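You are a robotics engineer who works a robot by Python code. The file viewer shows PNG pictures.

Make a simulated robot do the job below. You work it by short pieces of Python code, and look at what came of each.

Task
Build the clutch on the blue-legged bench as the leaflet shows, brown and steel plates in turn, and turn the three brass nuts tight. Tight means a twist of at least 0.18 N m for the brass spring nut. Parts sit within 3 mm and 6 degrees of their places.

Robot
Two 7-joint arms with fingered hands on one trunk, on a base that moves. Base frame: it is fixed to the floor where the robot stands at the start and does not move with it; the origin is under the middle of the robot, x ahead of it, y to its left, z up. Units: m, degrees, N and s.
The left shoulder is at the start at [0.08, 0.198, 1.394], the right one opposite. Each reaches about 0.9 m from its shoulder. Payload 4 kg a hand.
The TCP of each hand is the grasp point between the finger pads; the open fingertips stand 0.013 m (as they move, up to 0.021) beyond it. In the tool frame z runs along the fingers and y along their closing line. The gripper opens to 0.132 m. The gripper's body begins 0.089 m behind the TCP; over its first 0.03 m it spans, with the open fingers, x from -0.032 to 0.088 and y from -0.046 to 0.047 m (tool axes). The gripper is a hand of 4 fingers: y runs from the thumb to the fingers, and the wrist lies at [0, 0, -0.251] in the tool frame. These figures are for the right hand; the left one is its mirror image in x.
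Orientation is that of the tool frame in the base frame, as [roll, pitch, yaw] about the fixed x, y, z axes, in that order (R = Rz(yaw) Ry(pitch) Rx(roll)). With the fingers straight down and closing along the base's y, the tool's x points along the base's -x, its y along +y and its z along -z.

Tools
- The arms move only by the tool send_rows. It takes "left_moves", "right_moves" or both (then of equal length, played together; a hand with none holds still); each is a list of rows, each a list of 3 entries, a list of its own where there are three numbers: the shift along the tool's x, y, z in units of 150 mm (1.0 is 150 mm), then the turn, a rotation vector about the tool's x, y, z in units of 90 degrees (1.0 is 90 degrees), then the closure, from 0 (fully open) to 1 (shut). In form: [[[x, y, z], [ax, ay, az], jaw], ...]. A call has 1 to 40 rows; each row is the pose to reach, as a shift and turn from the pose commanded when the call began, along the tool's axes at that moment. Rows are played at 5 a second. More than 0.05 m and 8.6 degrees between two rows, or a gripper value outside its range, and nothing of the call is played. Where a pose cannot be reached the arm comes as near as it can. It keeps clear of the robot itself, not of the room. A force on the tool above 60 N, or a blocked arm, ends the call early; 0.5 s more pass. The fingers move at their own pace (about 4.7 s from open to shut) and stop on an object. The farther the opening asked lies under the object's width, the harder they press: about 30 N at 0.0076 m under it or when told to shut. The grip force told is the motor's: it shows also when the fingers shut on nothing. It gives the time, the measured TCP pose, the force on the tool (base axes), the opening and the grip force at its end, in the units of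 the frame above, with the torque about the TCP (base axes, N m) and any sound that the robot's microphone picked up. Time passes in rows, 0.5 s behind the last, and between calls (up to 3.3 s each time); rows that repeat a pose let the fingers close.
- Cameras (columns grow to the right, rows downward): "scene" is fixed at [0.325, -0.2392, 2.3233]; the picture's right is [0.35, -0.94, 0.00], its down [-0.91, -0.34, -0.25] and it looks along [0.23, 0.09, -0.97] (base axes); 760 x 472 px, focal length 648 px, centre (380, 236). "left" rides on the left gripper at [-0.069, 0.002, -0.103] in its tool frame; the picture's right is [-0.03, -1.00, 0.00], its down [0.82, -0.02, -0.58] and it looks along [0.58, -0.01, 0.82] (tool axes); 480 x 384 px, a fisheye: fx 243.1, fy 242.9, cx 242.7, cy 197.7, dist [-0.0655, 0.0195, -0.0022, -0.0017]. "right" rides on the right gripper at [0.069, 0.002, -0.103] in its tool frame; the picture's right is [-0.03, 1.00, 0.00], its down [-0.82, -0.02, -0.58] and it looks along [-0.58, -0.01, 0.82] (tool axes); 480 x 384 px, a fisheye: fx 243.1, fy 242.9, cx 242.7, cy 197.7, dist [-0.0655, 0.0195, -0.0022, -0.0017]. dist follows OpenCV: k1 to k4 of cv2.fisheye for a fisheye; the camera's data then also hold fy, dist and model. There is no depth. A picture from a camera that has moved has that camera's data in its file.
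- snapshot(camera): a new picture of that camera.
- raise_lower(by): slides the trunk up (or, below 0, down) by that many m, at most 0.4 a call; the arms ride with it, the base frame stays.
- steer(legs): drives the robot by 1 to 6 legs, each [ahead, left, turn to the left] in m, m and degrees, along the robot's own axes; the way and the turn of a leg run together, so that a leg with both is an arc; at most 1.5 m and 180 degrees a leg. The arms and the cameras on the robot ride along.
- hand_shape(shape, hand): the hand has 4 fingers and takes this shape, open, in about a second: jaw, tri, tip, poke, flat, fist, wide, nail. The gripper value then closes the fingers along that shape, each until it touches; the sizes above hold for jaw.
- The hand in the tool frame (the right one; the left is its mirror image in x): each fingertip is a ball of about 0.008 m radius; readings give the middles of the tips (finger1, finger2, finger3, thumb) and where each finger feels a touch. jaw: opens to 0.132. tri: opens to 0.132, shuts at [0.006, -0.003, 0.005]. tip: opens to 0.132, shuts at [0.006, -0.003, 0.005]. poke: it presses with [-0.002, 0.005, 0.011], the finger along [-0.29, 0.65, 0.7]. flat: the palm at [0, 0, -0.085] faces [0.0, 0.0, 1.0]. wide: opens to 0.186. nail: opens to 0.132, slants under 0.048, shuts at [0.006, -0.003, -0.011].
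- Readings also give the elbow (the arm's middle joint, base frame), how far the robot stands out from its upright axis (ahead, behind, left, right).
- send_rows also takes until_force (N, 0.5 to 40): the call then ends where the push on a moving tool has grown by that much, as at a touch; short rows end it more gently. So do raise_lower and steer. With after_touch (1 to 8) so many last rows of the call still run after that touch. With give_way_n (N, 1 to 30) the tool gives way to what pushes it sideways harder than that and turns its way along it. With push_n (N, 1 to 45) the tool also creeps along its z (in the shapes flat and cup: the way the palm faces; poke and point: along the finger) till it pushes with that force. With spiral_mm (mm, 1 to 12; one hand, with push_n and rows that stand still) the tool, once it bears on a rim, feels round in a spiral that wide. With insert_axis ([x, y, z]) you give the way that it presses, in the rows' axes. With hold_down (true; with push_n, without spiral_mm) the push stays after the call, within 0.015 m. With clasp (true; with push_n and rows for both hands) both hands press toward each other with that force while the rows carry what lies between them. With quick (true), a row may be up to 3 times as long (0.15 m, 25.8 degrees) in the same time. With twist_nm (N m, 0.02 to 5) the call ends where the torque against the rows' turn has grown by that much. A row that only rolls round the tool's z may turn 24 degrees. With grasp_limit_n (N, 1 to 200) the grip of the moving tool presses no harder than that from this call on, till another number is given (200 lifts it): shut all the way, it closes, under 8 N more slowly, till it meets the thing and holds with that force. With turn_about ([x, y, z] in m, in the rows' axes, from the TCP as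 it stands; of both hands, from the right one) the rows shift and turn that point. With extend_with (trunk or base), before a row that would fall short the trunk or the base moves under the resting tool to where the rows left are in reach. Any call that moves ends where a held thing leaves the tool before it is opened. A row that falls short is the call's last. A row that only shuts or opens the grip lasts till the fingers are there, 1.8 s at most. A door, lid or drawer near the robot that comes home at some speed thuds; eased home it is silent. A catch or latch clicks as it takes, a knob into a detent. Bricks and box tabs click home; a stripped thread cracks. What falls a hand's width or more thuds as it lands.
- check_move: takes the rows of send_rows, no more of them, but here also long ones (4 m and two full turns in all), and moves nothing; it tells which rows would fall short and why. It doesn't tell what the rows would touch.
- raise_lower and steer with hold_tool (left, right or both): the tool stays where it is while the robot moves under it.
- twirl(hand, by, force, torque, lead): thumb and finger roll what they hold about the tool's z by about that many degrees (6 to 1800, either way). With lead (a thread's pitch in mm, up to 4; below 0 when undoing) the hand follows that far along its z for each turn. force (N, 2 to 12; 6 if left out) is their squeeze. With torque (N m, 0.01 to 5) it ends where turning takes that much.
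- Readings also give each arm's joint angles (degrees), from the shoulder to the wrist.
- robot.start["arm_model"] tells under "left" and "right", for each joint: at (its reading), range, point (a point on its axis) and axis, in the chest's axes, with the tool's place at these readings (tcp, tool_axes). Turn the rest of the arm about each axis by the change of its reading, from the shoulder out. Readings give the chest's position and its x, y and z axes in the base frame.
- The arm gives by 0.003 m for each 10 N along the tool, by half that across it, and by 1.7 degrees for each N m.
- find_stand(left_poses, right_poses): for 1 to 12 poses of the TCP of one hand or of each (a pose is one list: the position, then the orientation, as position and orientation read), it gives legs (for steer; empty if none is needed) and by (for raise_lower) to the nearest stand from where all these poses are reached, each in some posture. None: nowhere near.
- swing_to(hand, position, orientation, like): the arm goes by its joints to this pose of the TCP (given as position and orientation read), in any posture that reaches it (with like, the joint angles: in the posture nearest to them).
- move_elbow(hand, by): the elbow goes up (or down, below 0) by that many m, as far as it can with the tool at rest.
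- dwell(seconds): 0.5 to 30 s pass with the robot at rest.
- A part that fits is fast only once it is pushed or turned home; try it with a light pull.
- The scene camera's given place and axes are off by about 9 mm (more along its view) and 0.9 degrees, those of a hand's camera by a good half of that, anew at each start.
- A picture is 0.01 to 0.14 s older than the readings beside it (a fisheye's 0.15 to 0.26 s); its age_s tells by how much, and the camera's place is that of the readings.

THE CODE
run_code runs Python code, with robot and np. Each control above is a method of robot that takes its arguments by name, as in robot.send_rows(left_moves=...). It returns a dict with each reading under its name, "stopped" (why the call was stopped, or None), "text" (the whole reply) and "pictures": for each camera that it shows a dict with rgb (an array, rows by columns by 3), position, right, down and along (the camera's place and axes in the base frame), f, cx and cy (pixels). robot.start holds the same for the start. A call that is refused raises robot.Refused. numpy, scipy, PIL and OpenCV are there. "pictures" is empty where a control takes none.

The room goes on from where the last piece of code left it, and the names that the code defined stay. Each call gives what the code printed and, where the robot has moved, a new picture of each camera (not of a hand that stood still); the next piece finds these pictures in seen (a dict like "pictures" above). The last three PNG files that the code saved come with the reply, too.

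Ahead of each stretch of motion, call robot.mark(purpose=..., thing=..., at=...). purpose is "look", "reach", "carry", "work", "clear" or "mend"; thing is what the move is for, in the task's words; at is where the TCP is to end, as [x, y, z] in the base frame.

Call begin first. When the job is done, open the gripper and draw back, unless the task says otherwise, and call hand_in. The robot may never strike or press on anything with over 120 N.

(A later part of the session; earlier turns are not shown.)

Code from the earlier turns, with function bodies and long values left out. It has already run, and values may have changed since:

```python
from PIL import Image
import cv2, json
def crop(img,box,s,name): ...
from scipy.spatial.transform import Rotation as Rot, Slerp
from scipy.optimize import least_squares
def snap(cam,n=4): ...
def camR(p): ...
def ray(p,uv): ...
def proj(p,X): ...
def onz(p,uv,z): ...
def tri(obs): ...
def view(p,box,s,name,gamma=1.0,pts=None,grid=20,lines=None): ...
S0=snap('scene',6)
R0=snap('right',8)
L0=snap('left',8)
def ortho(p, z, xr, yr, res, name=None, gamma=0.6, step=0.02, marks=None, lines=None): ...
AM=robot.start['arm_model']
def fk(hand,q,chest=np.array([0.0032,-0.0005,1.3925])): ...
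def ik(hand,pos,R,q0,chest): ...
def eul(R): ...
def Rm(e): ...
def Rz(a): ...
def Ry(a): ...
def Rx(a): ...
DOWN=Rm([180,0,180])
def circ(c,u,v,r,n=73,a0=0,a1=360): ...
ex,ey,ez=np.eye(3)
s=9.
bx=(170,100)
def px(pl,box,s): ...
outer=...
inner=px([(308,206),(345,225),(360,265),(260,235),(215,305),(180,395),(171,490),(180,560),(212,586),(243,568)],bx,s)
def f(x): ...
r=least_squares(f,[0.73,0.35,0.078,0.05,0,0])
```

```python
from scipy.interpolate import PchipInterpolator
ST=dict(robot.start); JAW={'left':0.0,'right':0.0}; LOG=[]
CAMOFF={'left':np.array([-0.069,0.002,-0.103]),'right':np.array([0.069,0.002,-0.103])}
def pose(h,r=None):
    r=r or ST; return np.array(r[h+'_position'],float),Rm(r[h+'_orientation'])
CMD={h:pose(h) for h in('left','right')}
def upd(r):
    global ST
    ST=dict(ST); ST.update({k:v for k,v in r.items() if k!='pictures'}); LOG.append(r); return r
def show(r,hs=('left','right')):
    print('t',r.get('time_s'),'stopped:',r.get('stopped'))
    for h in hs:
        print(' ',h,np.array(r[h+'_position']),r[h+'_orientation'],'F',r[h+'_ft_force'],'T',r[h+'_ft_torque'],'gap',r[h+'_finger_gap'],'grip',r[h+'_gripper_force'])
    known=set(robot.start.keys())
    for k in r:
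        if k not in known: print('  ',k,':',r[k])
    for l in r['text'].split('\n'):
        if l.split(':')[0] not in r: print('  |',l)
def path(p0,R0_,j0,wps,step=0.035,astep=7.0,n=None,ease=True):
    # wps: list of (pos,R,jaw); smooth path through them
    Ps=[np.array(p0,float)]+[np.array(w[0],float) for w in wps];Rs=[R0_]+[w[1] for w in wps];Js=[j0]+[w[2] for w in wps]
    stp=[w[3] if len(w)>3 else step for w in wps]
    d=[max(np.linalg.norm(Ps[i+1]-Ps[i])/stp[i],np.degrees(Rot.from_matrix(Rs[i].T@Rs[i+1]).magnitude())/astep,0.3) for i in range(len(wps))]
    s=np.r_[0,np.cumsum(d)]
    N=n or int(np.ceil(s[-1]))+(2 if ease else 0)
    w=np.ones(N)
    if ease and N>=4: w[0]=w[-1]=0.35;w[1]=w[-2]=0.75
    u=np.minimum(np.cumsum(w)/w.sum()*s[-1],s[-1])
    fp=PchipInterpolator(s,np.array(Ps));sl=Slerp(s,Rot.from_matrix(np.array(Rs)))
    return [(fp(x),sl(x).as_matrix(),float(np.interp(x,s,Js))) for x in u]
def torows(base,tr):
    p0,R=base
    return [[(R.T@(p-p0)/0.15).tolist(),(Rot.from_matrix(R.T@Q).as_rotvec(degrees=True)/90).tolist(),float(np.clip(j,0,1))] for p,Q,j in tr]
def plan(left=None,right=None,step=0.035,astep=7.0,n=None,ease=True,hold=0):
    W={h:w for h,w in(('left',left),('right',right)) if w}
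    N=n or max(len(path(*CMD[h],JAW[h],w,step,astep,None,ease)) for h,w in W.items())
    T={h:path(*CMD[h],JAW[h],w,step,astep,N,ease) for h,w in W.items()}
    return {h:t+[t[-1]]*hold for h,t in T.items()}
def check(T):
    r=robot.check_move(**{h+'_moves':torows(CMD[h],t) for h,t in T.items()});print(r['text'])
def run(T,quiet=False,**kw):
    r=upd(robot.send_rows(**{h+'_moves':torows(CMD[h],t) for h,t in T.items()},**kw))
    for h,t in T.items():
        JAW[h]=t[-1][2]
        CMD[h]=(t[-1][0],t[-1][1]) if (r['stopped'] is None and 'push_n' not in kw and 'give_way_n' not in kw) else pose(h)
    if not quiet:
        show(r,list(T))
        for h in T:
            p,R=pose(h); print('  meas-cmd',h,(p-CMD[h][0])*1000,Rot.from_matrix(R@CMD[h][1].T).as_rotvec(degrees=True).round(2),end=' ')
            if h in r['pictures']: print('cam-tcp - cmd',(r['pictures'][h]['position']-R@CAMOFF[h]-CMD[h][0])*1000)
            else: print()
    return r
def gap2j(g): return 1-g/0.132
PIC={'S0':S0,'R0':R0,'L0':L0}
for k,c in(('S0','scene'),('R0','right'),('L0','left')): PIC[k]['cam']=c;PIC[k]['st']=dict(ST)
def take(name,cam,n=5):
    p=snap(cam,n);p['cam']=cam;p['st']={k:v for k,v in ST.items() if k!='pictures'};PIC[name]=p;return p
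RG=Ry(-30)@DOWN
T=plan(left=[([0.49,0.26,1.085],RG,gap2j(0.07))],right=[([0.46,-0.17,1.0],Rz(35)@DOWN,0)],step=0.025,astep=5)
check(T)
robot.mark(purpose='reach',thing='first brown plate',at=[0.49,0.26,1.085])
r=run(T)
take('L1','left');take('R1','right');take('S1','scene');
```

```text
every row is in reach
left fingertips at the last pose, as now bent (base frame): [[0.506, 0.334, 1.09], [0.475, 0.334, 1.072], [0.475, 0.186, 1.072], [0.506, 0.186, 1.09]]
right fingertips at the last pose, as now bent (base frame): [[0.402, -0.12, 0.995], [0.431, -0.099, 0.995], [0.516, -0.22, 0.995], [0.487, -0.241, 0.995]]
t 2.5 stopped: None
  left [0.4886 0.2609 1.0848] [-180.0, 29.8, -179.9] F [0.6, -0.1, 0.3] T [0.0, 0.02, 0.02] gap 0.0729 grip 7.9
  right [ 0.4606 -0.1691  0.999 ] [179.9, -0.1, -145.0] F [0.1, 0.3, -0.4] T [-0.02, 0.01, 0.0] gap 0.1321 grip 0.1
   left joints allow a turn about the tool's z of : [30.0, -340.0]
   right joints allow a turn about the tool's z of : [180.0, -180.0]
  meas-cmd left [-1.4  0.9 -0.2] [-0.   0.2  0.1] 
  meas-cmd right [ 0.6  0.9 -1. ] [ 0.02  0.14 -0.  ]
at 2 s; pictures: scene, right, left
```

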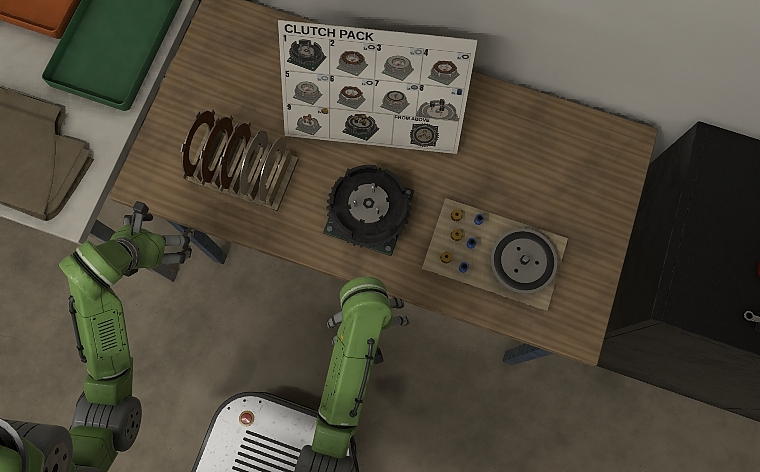

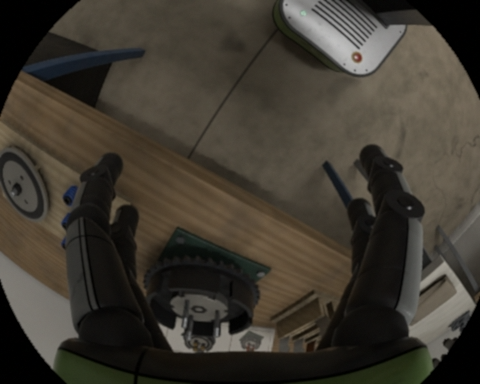

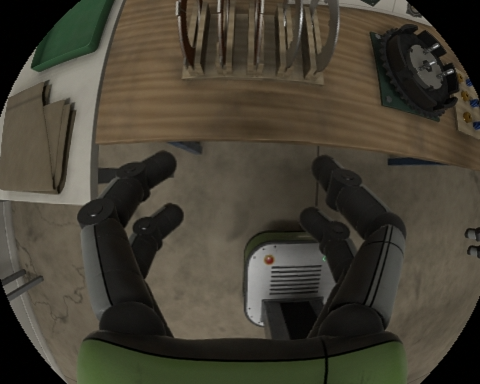

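```python
print(r['text'])
view(PIC['R1'],(130,215,290,360),7,'a.png',0.55,grid=10)
robot.mark(purpose='reach',thing='first brown plate',at=[0.65,0.26,1.085])
r=upd(robot.steer(legs=[[0.16,0,0]]));print(r['text'])
for h in CMD: CMD[h]=pose(h)
take('L2','left');take('R2','right');take('S2','scene');
for k in('L1','R1','L2','R2'):
    p=PIC[k];h=p['cam'];P_,R_=pose(h,p['st']);print(k,p['position']-R_@CAMOFF[h],P_)
```

```text
time_s: 2.5
left_position: [0.4886, 0.2609, 1.0848]
left_orientation: [-180.0, 29.8, -179.9]
left_ft_force: [0.6, -0.1, 0.3]
left_ft_torque: [0.0, 0.02, 0.02]
left_finger_gap: 0.0729
left_gripper_force: 7.9
left_shape: jaw
left_fingertips: [[-0.0175, 0.0427, 0.005], [0.0181, 0.0433, 0.0046], [0.0179, -0.044, 0.0052], [-0.0184, -0.0442, 0.0045]]
left_joint angles: [12.6, -22.2, 50.9, 106.7, 136.5, 134.6, -149.2]
left_elbow: [0.1265, 0.2052, 1.1122]
right_position: [0.4606, -0.1691, 0.999]
right_orientation: [179.9, -0.1, -145.0]
right_ft_force: [0.1, 0.3, -0.4]
right_ft_torque: [-0.02, 0.01, 0.0]
right_finger_gap: 0.1321
right_gripper_force: 0.1
right_shape: jaw
right_fingertips: [[0.0181, 0.0739, 0.0053], [-0.0183, 0.0745, 0.0049], [-0.0179, -0.0748, 0.005], [0.0189, -0.0735, 0.0049]]
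right_joint angles: [-4.2, -22.3, 71.6, 65.2, 116.4, 152.2, -4.5]
right_elbow: [0.1649, -0.1936, 1.1568]
left joints allow a turn about the tool's z of: [30.0, -340.0]
right joints allow a turn about the tool's z of: [180.0, -180.0]
trunk travel left (down, up): [-0.803, 0.037]
robot x, y, heading: [-0.0037, 0.0027, 0.0]
stands out: [0.53, 0.275, 0.332, 0.275]
chest position: [0.0024, -0.0003, 1.3967]
chest axes: [[1.0, 0.0, -0.0019], [0.0, 1.0, -0.0004], [0.0019, 0.0004, 1.0]]
time_s: 4.7
left_position: [0.6504, 0.2604, 1.0836]
left_orientation: [179.9, 29.9, -179.9]
left_ft_force: [0.2, -0.7, 1.0]
left_ft_torque: [-0.01, 0.0, -0.03]
left_finger_gap: 0.0693
left_gripper_force: 0.1
left_shape: jaw
left_fingertips: [[-0.0181, 0.0427, 0.0048], [0.0181, 0.0423, 0.004], [0.0181, -0.0424, 0.0057], [-0.0172, -0.0433, 0.0052]]
left_joint angles: [12.5, -22.2, 50.6, 106.9, 136.7, 134.1, -148.9]
left_elbow: [0.287, 0.208, 1.1112]
right_position: [0.6216, -0.1695, 0.999]
right_orientation: [179.7, -0.2, -145.1]
right_ft_force: [-0.4, -0.3, -0.3]
right_ft_torque: [0.04, -0.03, -0.02]
right_finger_gap: 0.1321
right_gripper_force: 0.1
right_shape: jaw
right_fingertips: [[0.0181, 0.0739, 0.0053], [-0.0183, 0.0745, 0.0049], [-0.0179, -0.0748, 0.005], [0.0189, -0.0735, 0.0049]]
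right_joint angles: [-4.0, -22.2, 71.4, 65.2, 116.6, 152.2, -4.5]
right_elbow: [0.3286, -0.1899, 1.1597]
trunk travel left (down, up): [-0.807, 0.033]
robot x, y, heading: [0.1629, -0.0023, 0.0]
stands out: [0.531, 0.275, 0.331, 0.275]
chest position: [0.164, -0.0001, 1.397]
chest axes: [[1.0, 0.0, -0.0033], [0.0, 1.0, -0.0002], [0.0033, 0.0002, 1.0]]
L1 [0.4877 0.2602 1.0854] [0.4886 0.2609 1.0848]
R1 [ 0.4602 -0.1693  1.0008] [ 0.4606 -0.1691  0.999 ]
L2 [0.6507 0.2583 1.0835] [0.6504 0.2604 1.0836]
R2 [ 0.6205 -0.1687  1.0003] [ 0.6216 -0.1695  0.999 ]
at 5 s; pictures: scene, right, left, a.png
```

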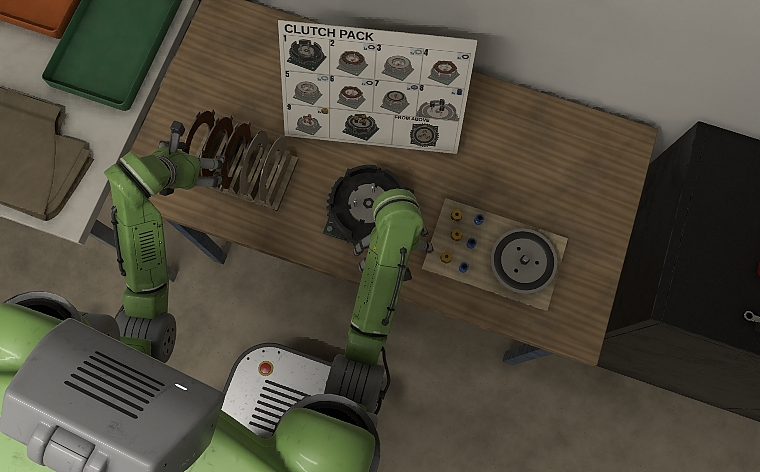

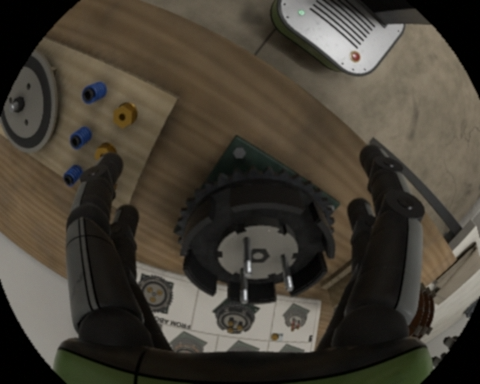

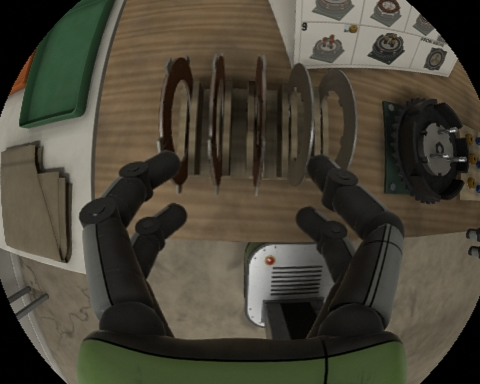

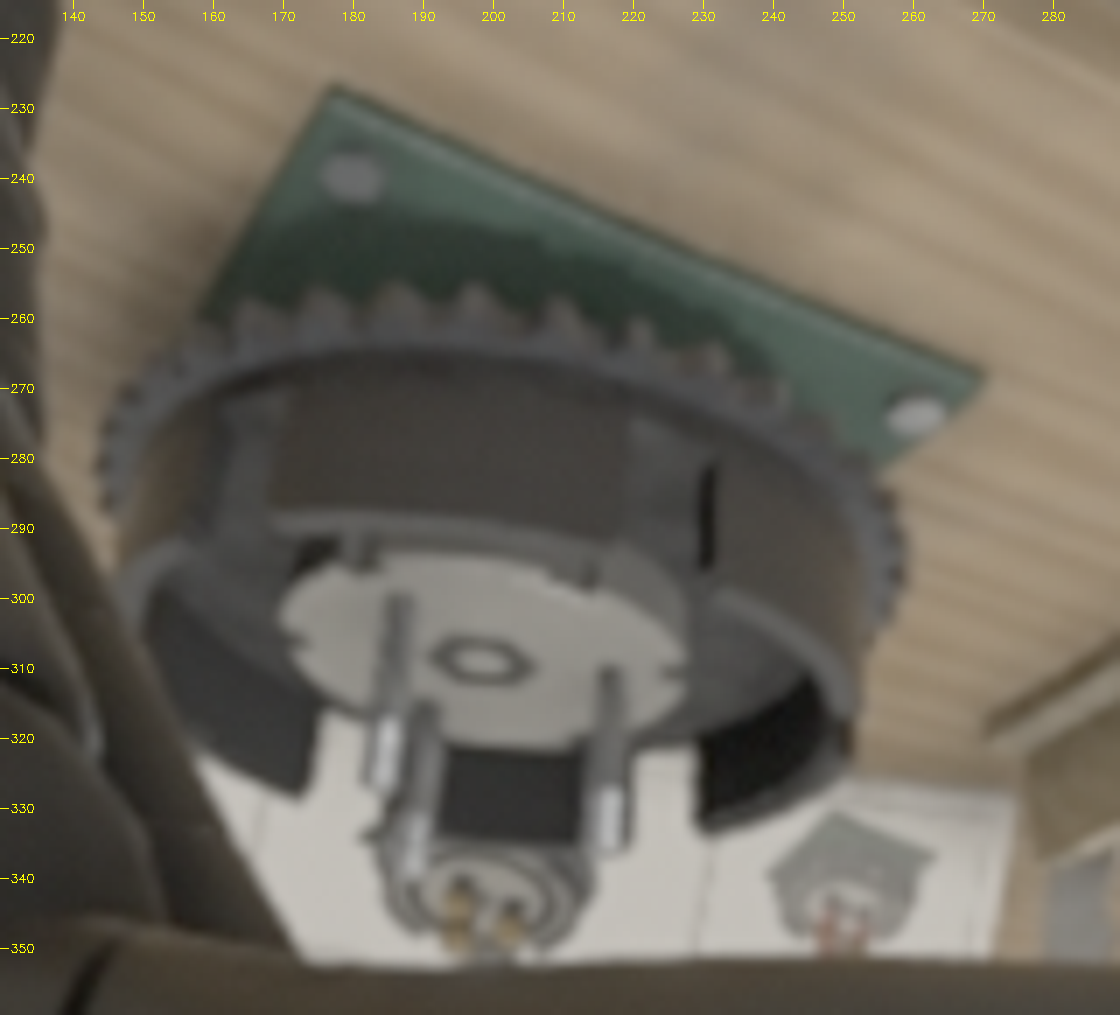

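```python
view(PIC['R2'],(165,125,350,340),6,'a.png',0.5,grid=10)
view(PIC['L2'],(150,45,365,205),6,'b.png',0.6,grid=10)
view(PIC['L2'],(290,0,480,215),6,'c.png',0.6,grid=10)
```

```text
at 5 s; pictures: a.png, b.png, c.png
```

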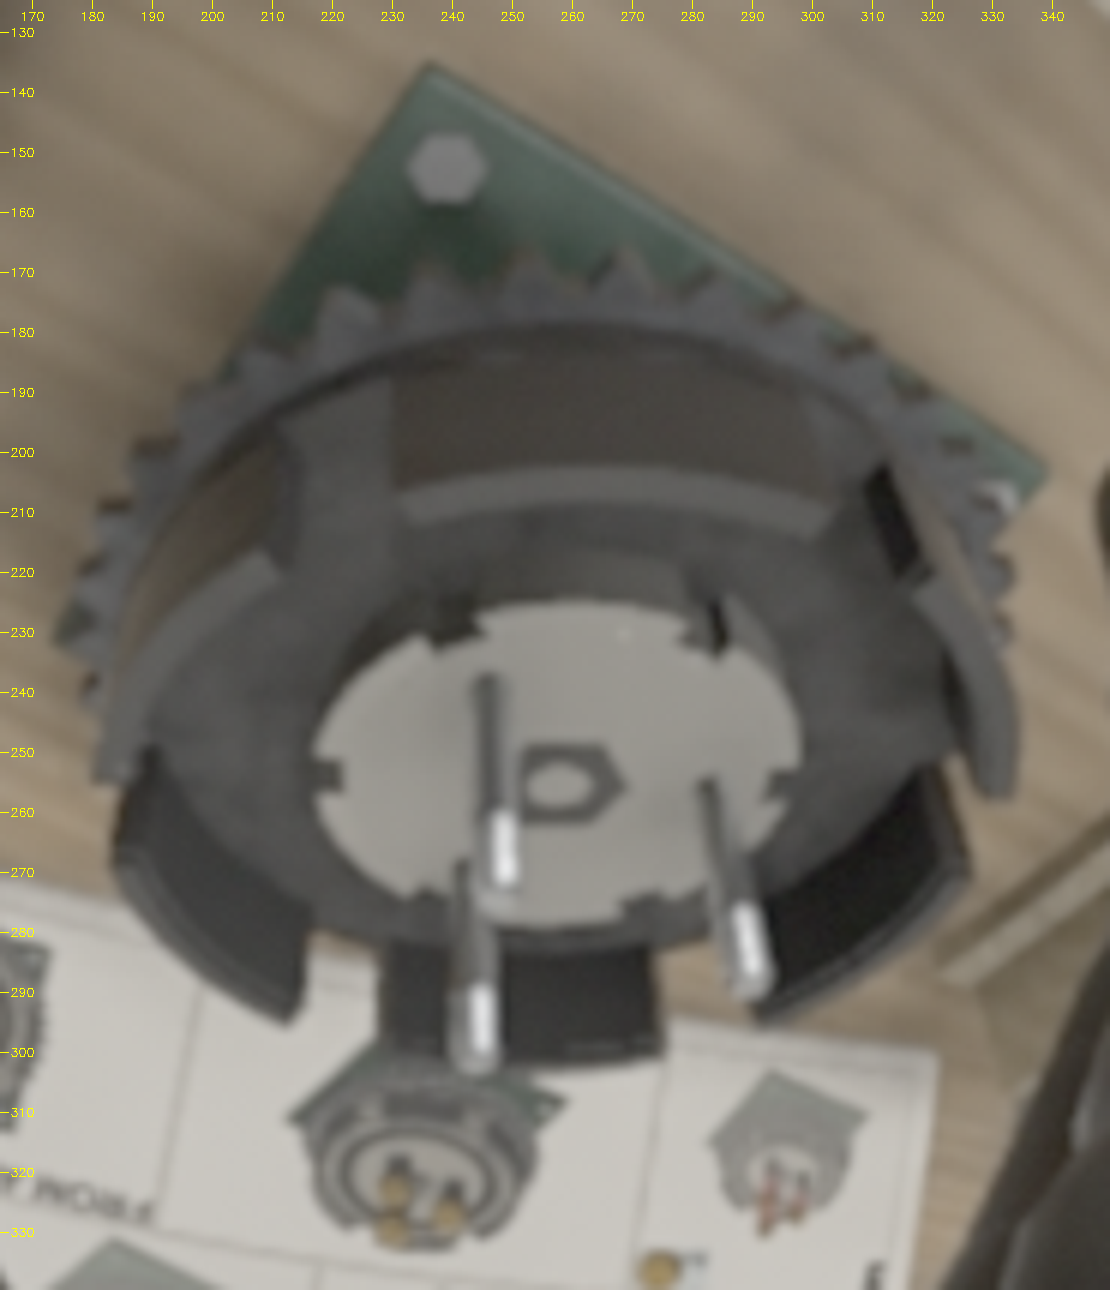

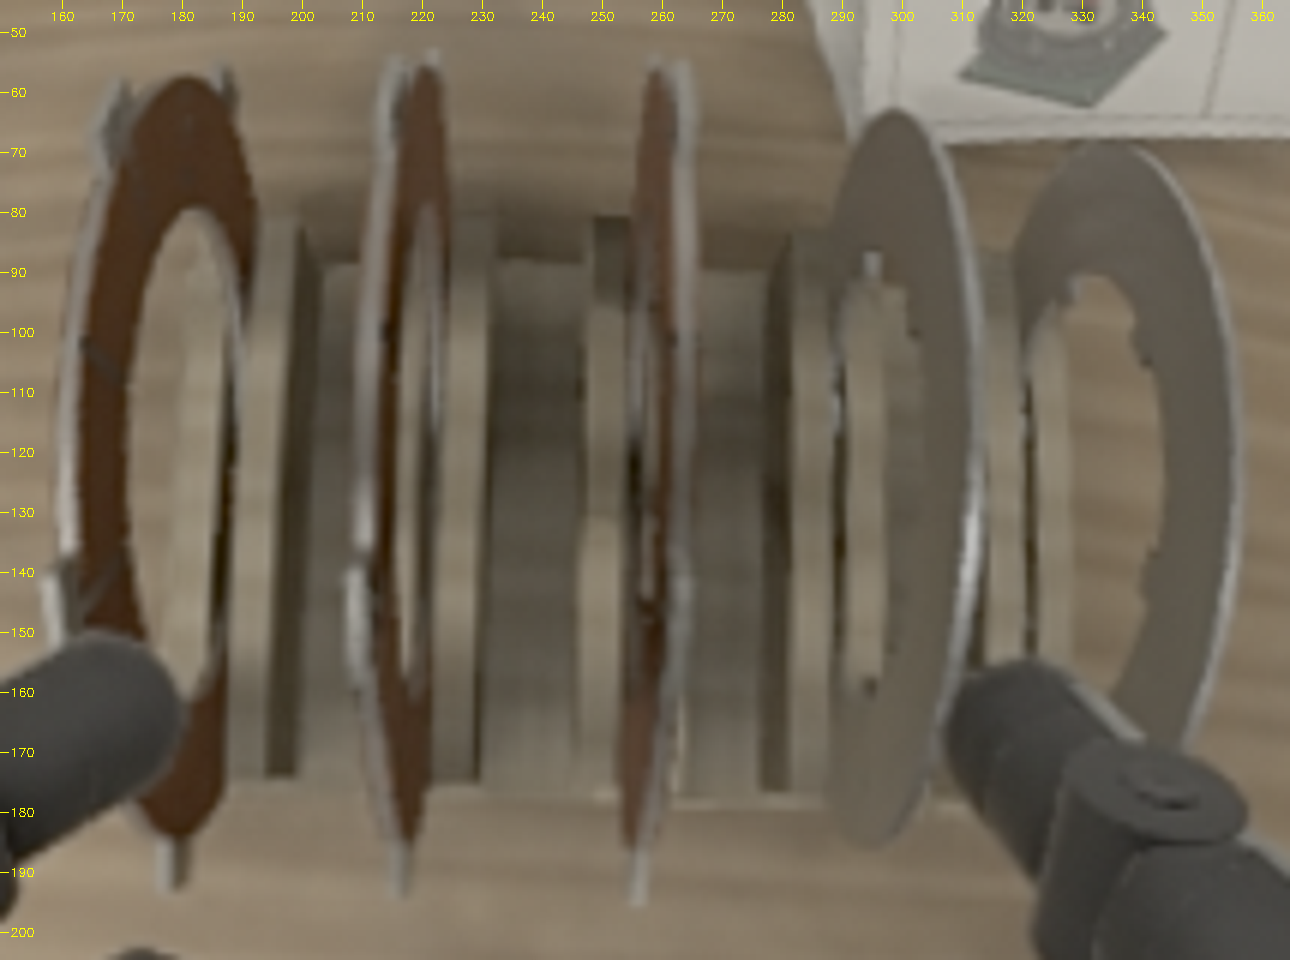

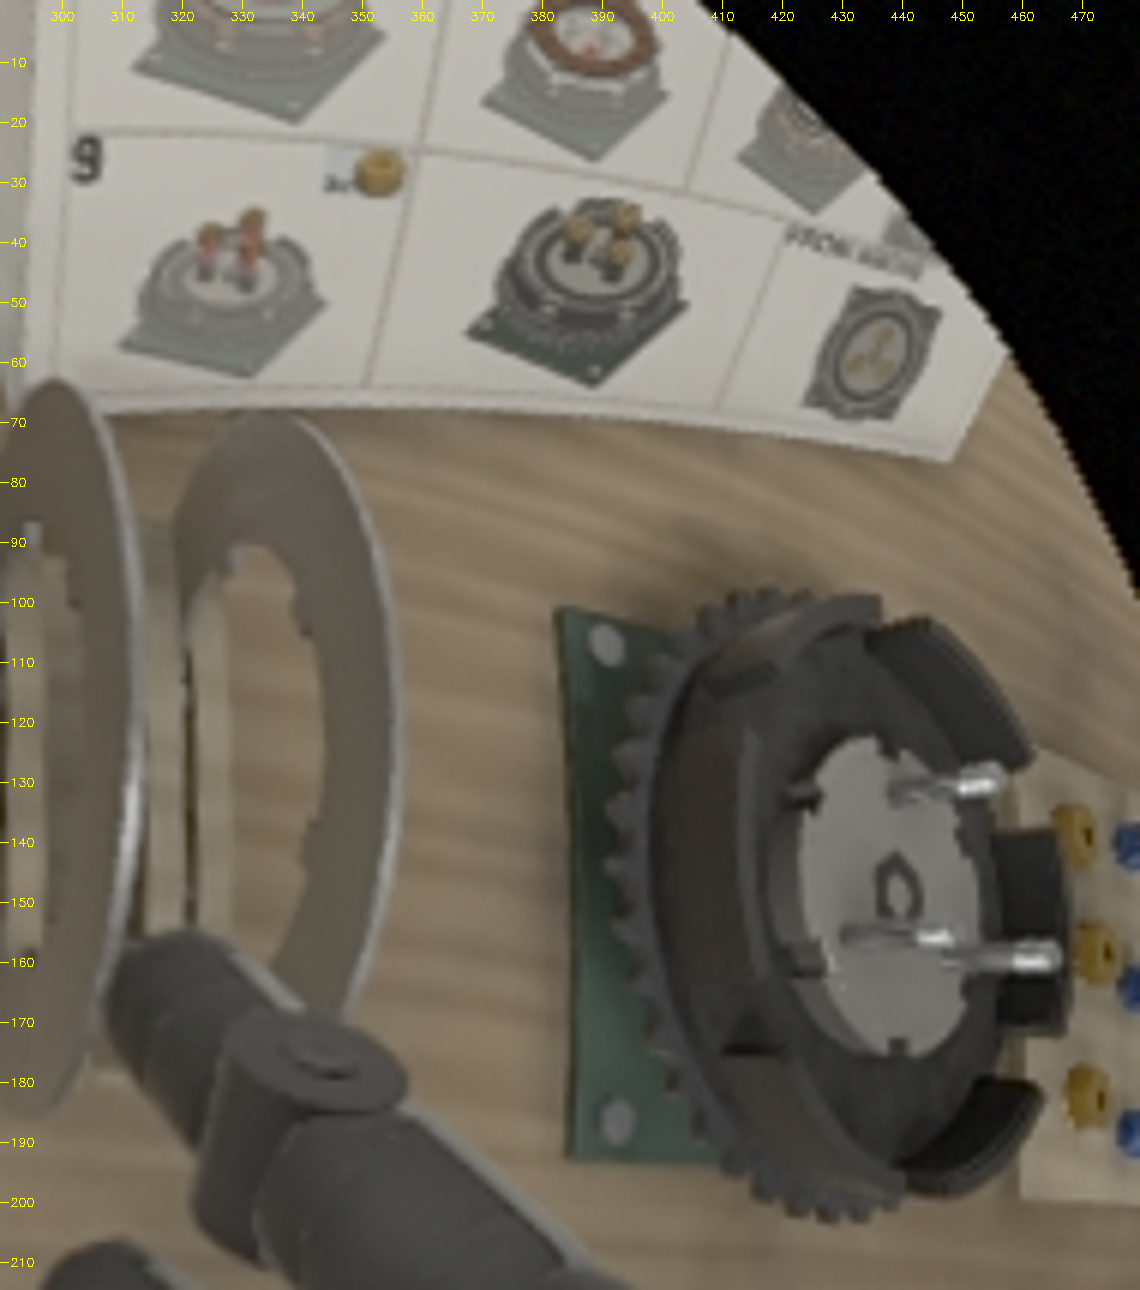

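```python
view(PIC['L1'],(360,10,480,140),9,'a.png',0.55,grid=10)
view(PIC['R2'],(0,30,190,240),6,'b.png',0.6,grid=10)
view(PIC['L1'],(90,0,350,160),5,'c.png',0.6,grid=10)
```

```text
at 5 s; pictures: a.png, b.png, c.png
```

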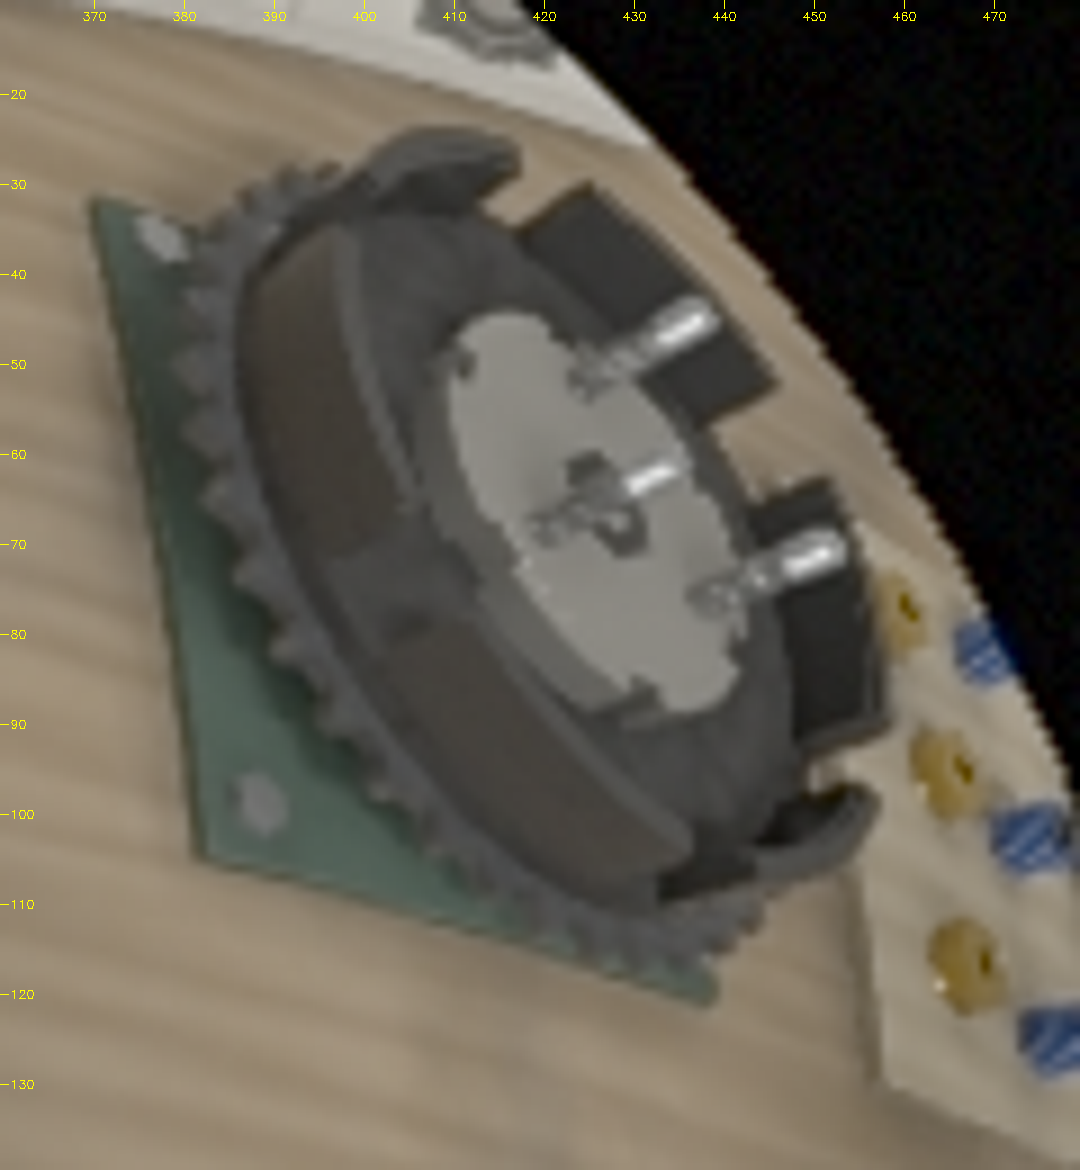

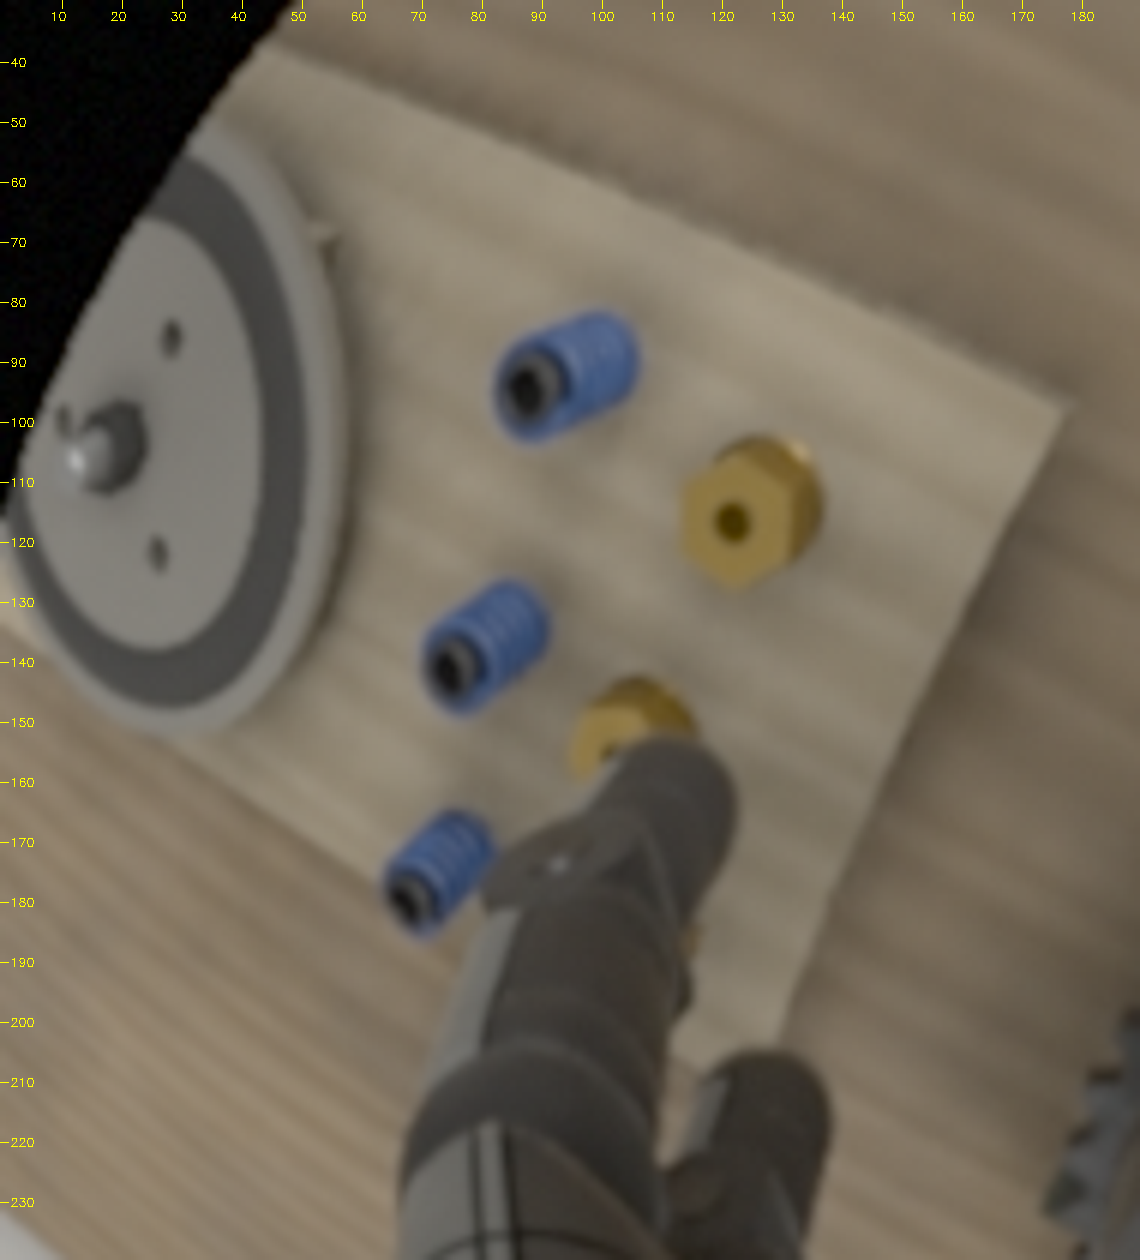

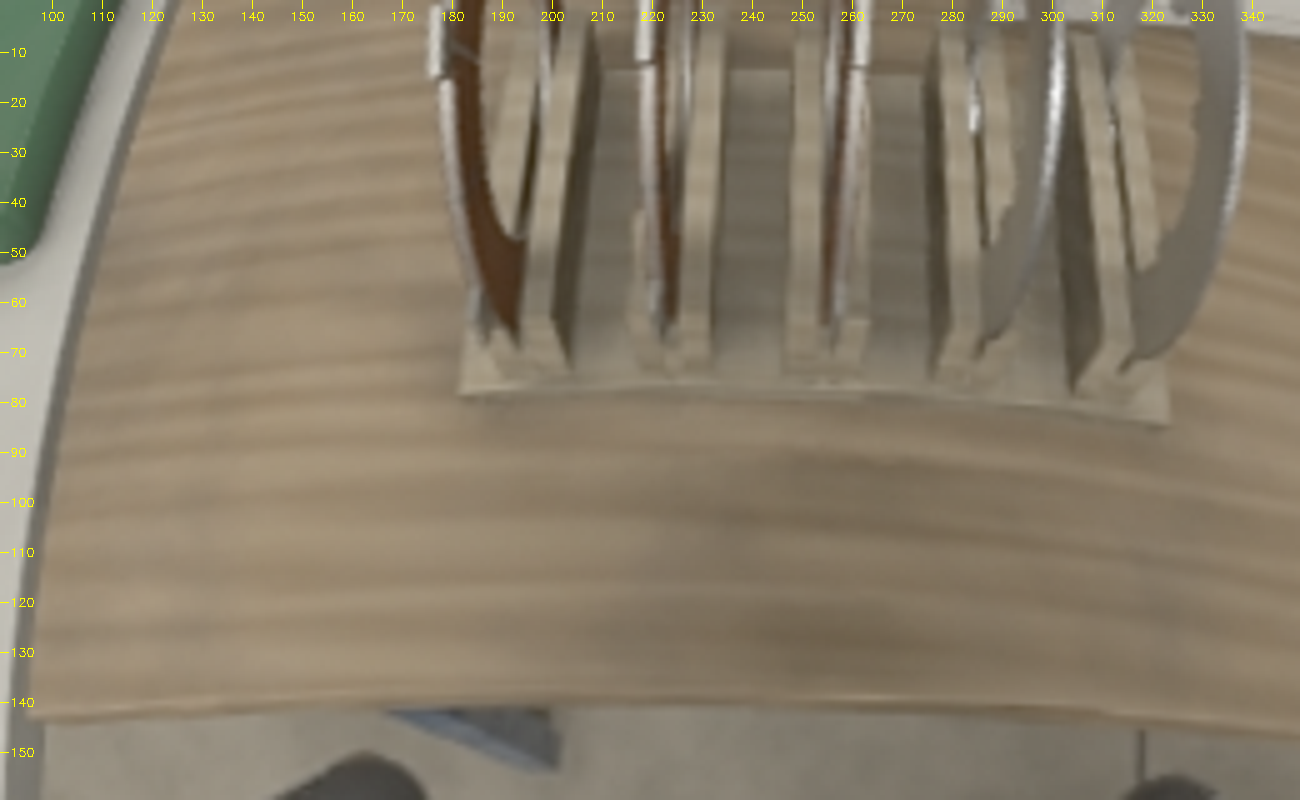

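```python
def toolcam(h):
    # nominal camera in tool frame
    p=dict(PIC['R0' if h=='right' else 'L0'])
    if h=='right': r_,d_,a_=[-0.0259,0.9997,0],[-0.8165,-0.0212,-0.577],[-0.5768,-0.0149,0.8168]
    else: r_,d_,a_=[-0.0259,-0.9997,0],[0.8165,-0.0212,-0.577],[0.5768,-0.0149,0.8168]
    p.update(position=CAMOFF[h].copy(),right=np.array(r_),down=np.array(d_),along=np.array(a_));return p
for k in('R0','R1','R2','L0','L1','L2'):
    p=PIC[k];P_,R_=pose(p['cam'],p['st']);print(k,(R_.T@camR(p)).T.ravel())
def ballsil(p,c,r):
    d=c-p['position'];L=np.linalg.norm(d);d/=L;u=np.cross(d,[0.3,0.1,1]);u/=np.linalg.norm(u);v=np.cross(d,u)
    return proj(p,circ(c,u,v,r*L/np.sqrt(L*L-r*r),37))
ims=[]
for k in('R1','L0','L2'):
    p=PIC[k];h=p['cam'];tc=toolcam(h);row=[]
    tips=np.array(p['st'][h+'_fingertips']);g=np.abs(tips[:,1]).mean()
    for t in tips:
        c=np.array([np.sign(t[0])*0.018,np.sign(t[1])*g,0.005]);uv=proj(tc,c)[0];b=(int(uv[0])-22,int(uv[1])-22,int(uv[0])+22,int(uv[1])+22)
        print(k,c,uv,b)
        view(p,b,8,'t.png',0.5,grid=0,lines=[ballsil(tc,c,0.008)]);row.append(np.array(Image.open('t.png')))
    ims.append(np.hstack(row))
import os;os.remove('t.png')
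Image.fromarray(np.vstack(ims)).save('d.png')
```

```text
R0 [-0.0259  0.9997 -0.     -0.8171 -0.0212 -0.5761 -0.5759 -0.0149  0.8174]
R1 [-0.0259  0.9997 -0.0016 -0.8159 -0.0221 -0.5778 -0.5776 -0.0137  0.8162]
R2 [-0.0245  0.9997 -0.     -0.815  -0.02   -0.5792 -0.579  -0.0142  0.8152]
L0 [-0.0266 -0.9996 -0.0003  0.8166 -0.0216 -0.5769  0.5767 -0.0156  0.8168]
L1 [-0.0231 -0.9997 -0.0029  0.8161 -0.0171 -0.5777  0.5775 -0.0157  0.8163]
L2 [-0.0233 -0.9997 -0.0018  0.8159 -0.018  -0.5779  0.5777 -0.015   0.8161]
R1 [0.018  0.0742 0.005 ] [375.4938 157.6046] (353, 135, 397, 179)
R1 [-0.018   0.0742  0.005 ] [361.5009 209.175 ] (339, 187, 383, 231)
R1 [-0.018  -0.0742  0.005 ] [126.2036 213.9772] (104, 191, 148, 235)
R1 [ 0.018  -0.0742  0.005 ] [109.5615 163.8175] (87, 141, 131, 185)
L0 [-0.018  0.074  0.005] [110.1547 157.5909] (88, 135, 132, 179)
L0 [0.018 0.074 0.005] [124.1303 209.1856] (102, 187, 146, 231)
L0 [ 0.018 -0.074  0.005] [358.9702 213.9783] (336, 191, 380, 235)
L0 [-0.018 -0.074  0.005] [375.598  163.7929] (353, 141, 397, 185)
L2 [-0.018   0.0427  0.005 ] [160.5663 155.6025] (138, 133, 182, 177)
L2 [0.018  0.0427 0.005 ] [169.8151 211.0381] (147, 189, 191, 233)
L2 [ 0.018  -0.0427  0.005 ] [314.1344 213.9693] (292, 191, 336, 235)
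L2 [-0.018  -0.0427  0.005 ] [326.6019 159.5445] (304, 137, 348, 181)
at 5 s; pictures: d.png
```

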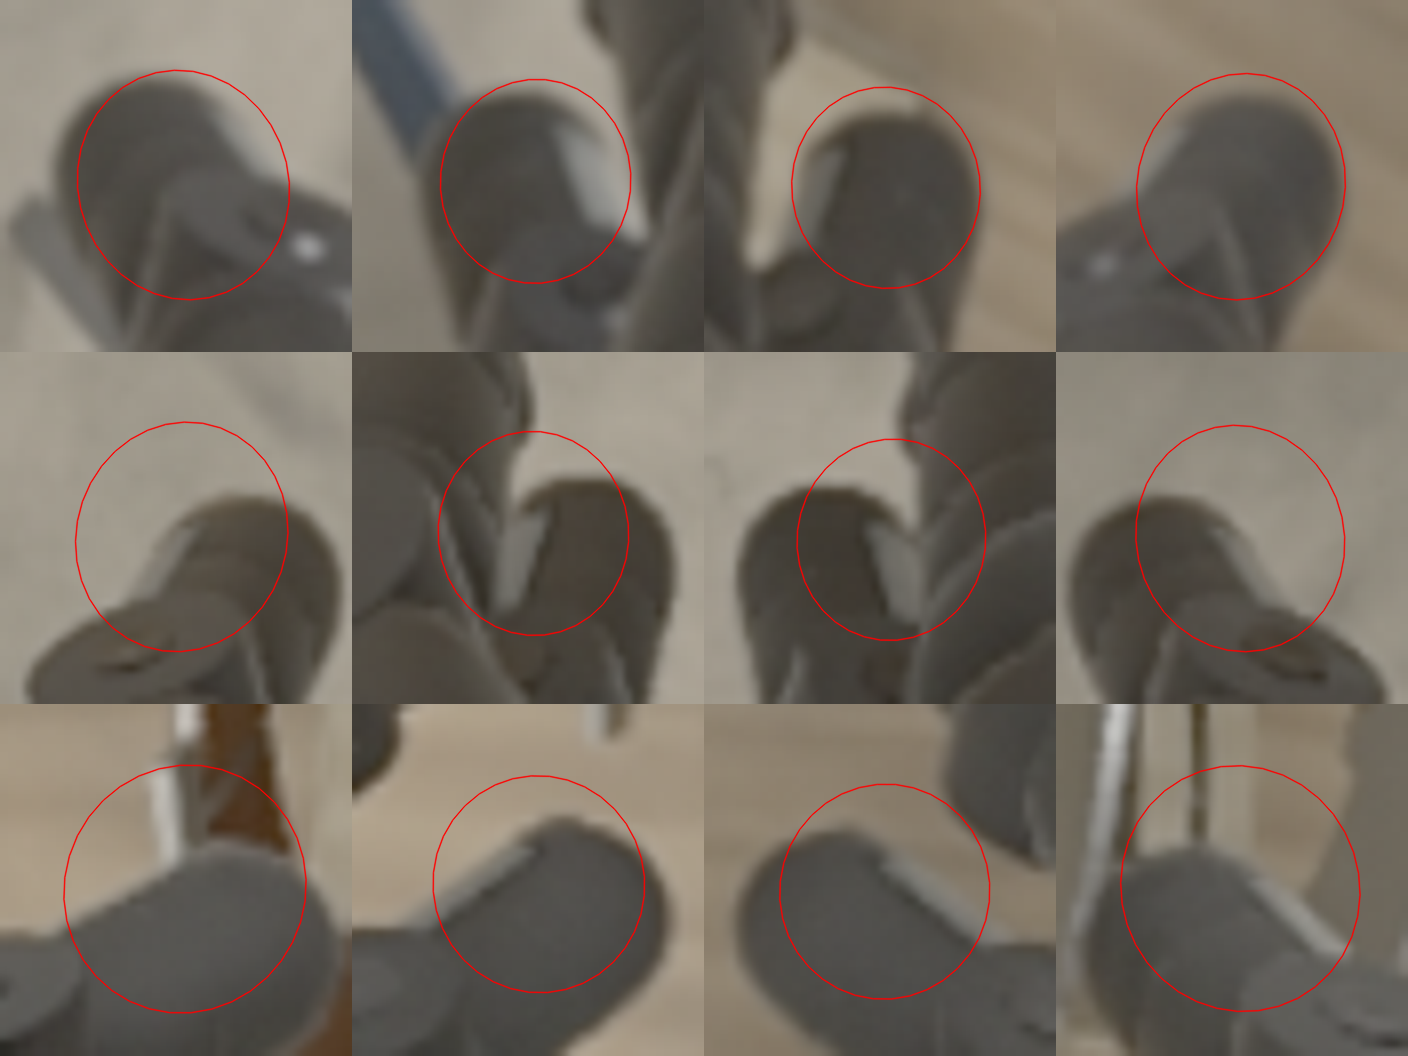

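```python
OBS=[]
def add(k,box,s,sig=0.5,**pts):
    for n,xy in pts.items(): OBS.append((k,n,px([xy],box,s)[0],sig))
add('R2',(165,125),6,bNR=(447,169),hub=(560,783),icon=(660,1270))
add('R2',(165,125),6,1.0,cNR=(430,61),sC=(499,897),sA=(475,1060),sB=(752,982),lfL=(938,1053))
add('R2',(0,30),6,n0=(732,523),h0=(171,339),h1=(158,553),sp0=(527,388),sp1=(451,668),sp2=(406,899),tNL=(1072,402))
add('R1',(130,215),7,bNR=(353,177),bNL=(917,414),hub=(481,661))
add('R1',(130,215),7,1.0,cNR=(332,84),cNL=(987,372),sC=(383,790),sB=(608,848),lfL=(1018,793))
add('L2',(290,0),6,bFL=(607,645),bNL=(618,1122),hub=(899,892),icon=(379,171),lfR=(953,462),n2=(1089,833),n1=(1108,955),n0=(1101,1098),tNL=(1020,1199))
add('L2',(290,0),6,1.0,cFL=(555,606),cNL=(567,1160),sA=(997,778),sB=(948,938),sC=(1053,957))
add('L1',(360,10),9,bFL=(163,238),bNL=(262,803),n2=(908,606),n1=(964,769),n0=(986,961))
add('L1',(360,10),9,1.0,cFL=(90,198),cNL=(196,860),sA=(705,313),sB=(675,470),sC=(838,545),tNL=(882,1085))
add('L1',(90,0),5,1.0,rkNR=(1169,424),rkNL=(459,393),tbl=(27,715))
add('S0',(315,155),10,0.3,bNL=(146,738),bNR=(731,936),hub=(538,481))
add('S0',(315,155),10,0.6,sA=(580,298),sB=(399,445),sC=(623,520),cNL=(82,780),cNR=(767,1010))
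add('S0',(410,185),7,0.3,n2=(328,205),n1=(328,342),n0=(256,499),sp2=(491,231),sp1=(434,398),sp0=(381,568),h1=(760,445),h0=(742,599),tNL=(83,580),tFL=(250,91))
add('S0',(170,100),5,0.5,icon=(773,53),lfL=(574,179),rkNR=(537,552))
add('S0',(270,10),6,0.5,lfR=(1121,862))
add('R0',(120,240),4,0.7,bNR=(823,201),tNL=(638,193),tFL=(610,352),n0=(534,263),lfR=(607,407))
add('L0',(0,0),3,0.7,bNL=(1098,85),cNL=(1053,108),rkNR=(697,21))
TIPS=[]
def addtip(k,i,box,off,pts):
    h=PIC[k]['cam'];tips=np.array(PIC[k]['st'][h+'_fingertips']);g=np.abs(tips[:,1]).mean();t=tips[i]
    TIPS.append((h,np.array([np.sign(t[0])*0.018,np.sign(t[1])*g,0.005]),px([(x-off[0],y-off[1]) for x,y in pts],box,8)))
addtip('R1',0,(353,135),(0,0),[(57,170),(70,120),(105,88),(150,76),(190,85)])
addtip('R1',1,(339,187),(352,0),[(422,190),(435,140),(470,105),(515,93),(560,103)])
addtip('R1',2,(104,191),(704,0),[(845,121),(890,110),(940,125),(972,162),(982,205)])
addtip('R1',3,(87,141),(1056,0),[(1195,105),(1245,93),(1295,108),(1330,145),(1343,195)])
addtip('L0',0,(88,135),(0,352),[(200,508),(248,495),(295,510),(328,545),(342,590)])
addtip('L0',1,(102,187),(352,352),[(545,485),(590,477),(635,492),(665,528),(675,575)])
addtip('L0',2,(336,191),(704,352),[(738,580),(750,530),(780,498),(822,486),(865,493)])
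addtip('L0',3,(353,141),(1056,352),[(1068,595),(1082,542),(1118,507),(1165,495),(1210,507)])
addtip('L2',0,(138,133),(0,704),[(228,838),(285,857),(320,895),(337,940)])
addtip('L2',1,(147,189),(352,704),[(565,817),(615,830),(655,868),(670,915)])
addtip('L2',2,(292,191),(704,704),[(736,925),(752,875),(790,840),(838,828)])
addtip('L2',3,(304,137),(1056,704),[(1083,950),(1103,895),(1140,860),(1195,847)])
TC={h:toolcam(h) for h in('left','right')}
def setcam(p,pos,R):
    q=dict(p);q.update(position=pos,right=R[:,0],down=R[:,1],along=R[:,2]);return q
def rv(x): return Rot.from_rotvec(np.radians(x)).as_matrix()
def toolpose(p):
    h=p['cam'];P1,R1=pose(h,p['st']);R2=camR(p)@camR(TC[h]).T
    R=Rot.from_matrix([R1,R2]).mean().as_matrix();P2=p['position']-R@CAMOFF[h]
    return (P1+P2)/2,R
MNT={c:np.zeros(6) for c in('left','right','scene')};DP={}
def tcam(h,m=None):
    m=MNT[h] if m is None else m
    return setcam(TC[h],CAMOFF[h]+m[:3]/1000,rv(m[3:])@camR(TC[h]))
def cal(k,m=None,dp=None):
    p=PIC[k];c=p['cam'];m=MNT[c] if m is None else m
    if c=='scene': return setcam(p,p['position']+m[:3]/1000,rv(m[3:])@camR(p))
    dp=DP.get(k,np.zeros(6)) if dp is None else dp
    if 'tp' not in p: p['tp']=toolpose(p)
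    P_,R_=p['tp'];P_=P_+dp[:3]/1000;R_=rv(dp[3:])@R_;t=tcam(c,m)
    return setcam(p,P_+R_@t['position'],R_@camR(t))
PT={}
def tipres(M,rad):
    out=[]
    for h,c,uv in TIPS:
        t=tcam(h,M[h]);d=ray(t,uv);v=c-t['position'];out+=list((np.linalg.norm(np.cross(d,v),axis=1)-rad)*1000/0.5)
    return out
def BA():
    ks=sorted({o[0] for o in OBS});hk=[k for k in ks if PIC[k]['cam']!='scene']
    ns=sorted({o[1] for o in OBS if sum(q[1]==o[1] for q in OBS)>1})
    X0=[tri([(cal(o[0]),o[2]) for o in OBS if o[1]==n])[0]*1000 for n in ns]
    x0=np.r_[MNT['left'],MNT['right'],MNT['scene'],8.0,np.zeros(6*len(hk)),np.ravel(X0)]
    def un(x): return dict(left=x[:6],right=x[6:12],scene=x[12:18]),x[18]/1000,{k:x[19+6*i:25+6*i] for i,k in enumerate(hk)},dict(zip(ns,x[19+6*len(hk):].reshape(-1,3)/1000))
    def f(x,pr=False):
        M,rad,D,X=un(x);out=[]
        for k in ks:
            c=cal(k,M[PIC[k]['cam']],D.get(k));oo=[o for o in OBS if o[0]==k and o[1] in X]
            e=proj(c,[X[o[1]] for o in oo])-np.array([o[2] for o in oo])
            if pr: print(k,{o[1]:tuple(np.round(a,1).tolist()) for o,a in zip(oo,e) if np.abs(a).max()>0.6},'rms',np.sqrt((e**2).mean()).round(2))
            out+=list((e/np.array([o[3] for o in oo])[:,None]).ravel())
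        for h in('left','right'): out+=list(M[h]/[4,4,4,.5,.5,.5])
        out+=list(M['scene']/[8,8,14,.8,.8,.8])
        for k in hk: out+=list(D[k]/[.6,.6,.6,.1,.1,.1])
        return np.r_[out,tipres(M,rad),(rad-0.008)/0.0005]
    r=least_squares(f,x0,loss='soft_l1',f_scale=2);M,rad,D,X=un(r.x);f(r.x,True)
    MNT.update(M);DP.update(D);PT.update(X)
    sd=np.sqrt(np.diag(np.linalg.inv(r.jac.T@r.jac)))
    print(M,rad,'\nsd',sd[:18].round(2));print({k:v.round(2) for k,v in D.items()})
    for n in ns: print(n,X[n])
BA()
```

```text
L0 {} rms 0.19
L1 {'sB': (0.0, -1.0), 'tNL': (0.6, 0.0)} rms 0.29
L2 {'sB': (1.3, -0.5)} rms 0.32
R0 {'tNL': (0.4, -0.9), 'n0': (0.1, 1.1)} rms 0.49
R1 {'sC': (-0.7, -0.4)} rms 0.25
R2 {'tNL': (-0.6, 0.9)} rms 0.28
S0 {} rms 0.16
{'left': array([-9.4567, -0.3168, -6.044 , -0.0613,  0.2163, -0.0676]), 'right': array([ 1.4515,  0.7438, -0.8653, -0.2147,  0.197 ,  0.1969]), 'scene': array([-0.4332,  0.8656,  2.5321, -0.2868,  0.2332, -1.3867])} 0.00813197721695649 
sd [0.51 0.47 0.64 0.15 0.23 0.1  0.48 0.76 0.57 0.23 0.22 0.13 6.44 6.61 4.95 0.25 0.26 0.14]
{'L0': array([ 0.47, -0.05,  0.08, -0.01, -0.03,  0.01]), 'L1': array([ 0.15, -0.06,  0.08, -0.02, -0.01,  0.04]), 'L2': array([-0.58,  0.22, -0.14,  0.05,  0.07, -0.08]), 'R0': array([-0.03,  0.19,  0.09,  0.01, -0.03,  0.03]), 'R1': array([ 0.05, -0.37, -0.1 , -0.02,  0.01, -0.03]), 'R2': array([-0.08,  0.05, -0.01,  0.01, -0.01,  0.02])}
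bFL [ 0.7984 -0.0055  0.8612]
bNL [ 0.654  -0.0048  0.8611]
bNR [ 0.6539 -0.1491  0.8618]
cFL [0.8107 0.0077 0.8525]
cNL [0.6415 0.0076 0.8513]
cNR [ 0.6415 -0.1614  0.8517]
h0 [ 0.6965 -0.4418  0.8771]
h1 [ 0.7477 -0.4332  0.8771]
hub [ 0.7264 -0.0772  0.9197]
icon [0.904  0.0929 0.927 ]
lfL [0.8411 0.1806 0.851 ]
lfR [ 0.9318 -0.2304  0.8554]
n0 [ 0.6778 -0.2829  0.8724]
n1 [ 0.7355 -0.289   0.8731]
n2 [ 0.781  -0.275   0.8733]
rkNR [0.6563 0.128  0.8566]
sA [ 0.7558 -0.0774  0.9667]
sB [ 0.71   -0.0505  0.9661]
sC [ 0.7103 -0.1028  0.9675]
sp0 [ 0.665  -0.3271  0.8888]
sp1 [ 0.7245 -0.3269  0.8888]
sp2 [ 0.7848 -0.328   0.8889]
tFL [ 0.8146 -0.2383  0.8598]
tNL [ 0.635  -0.2373  0.8587]
at 5 s; pictures: none, as the robot has not moved
```

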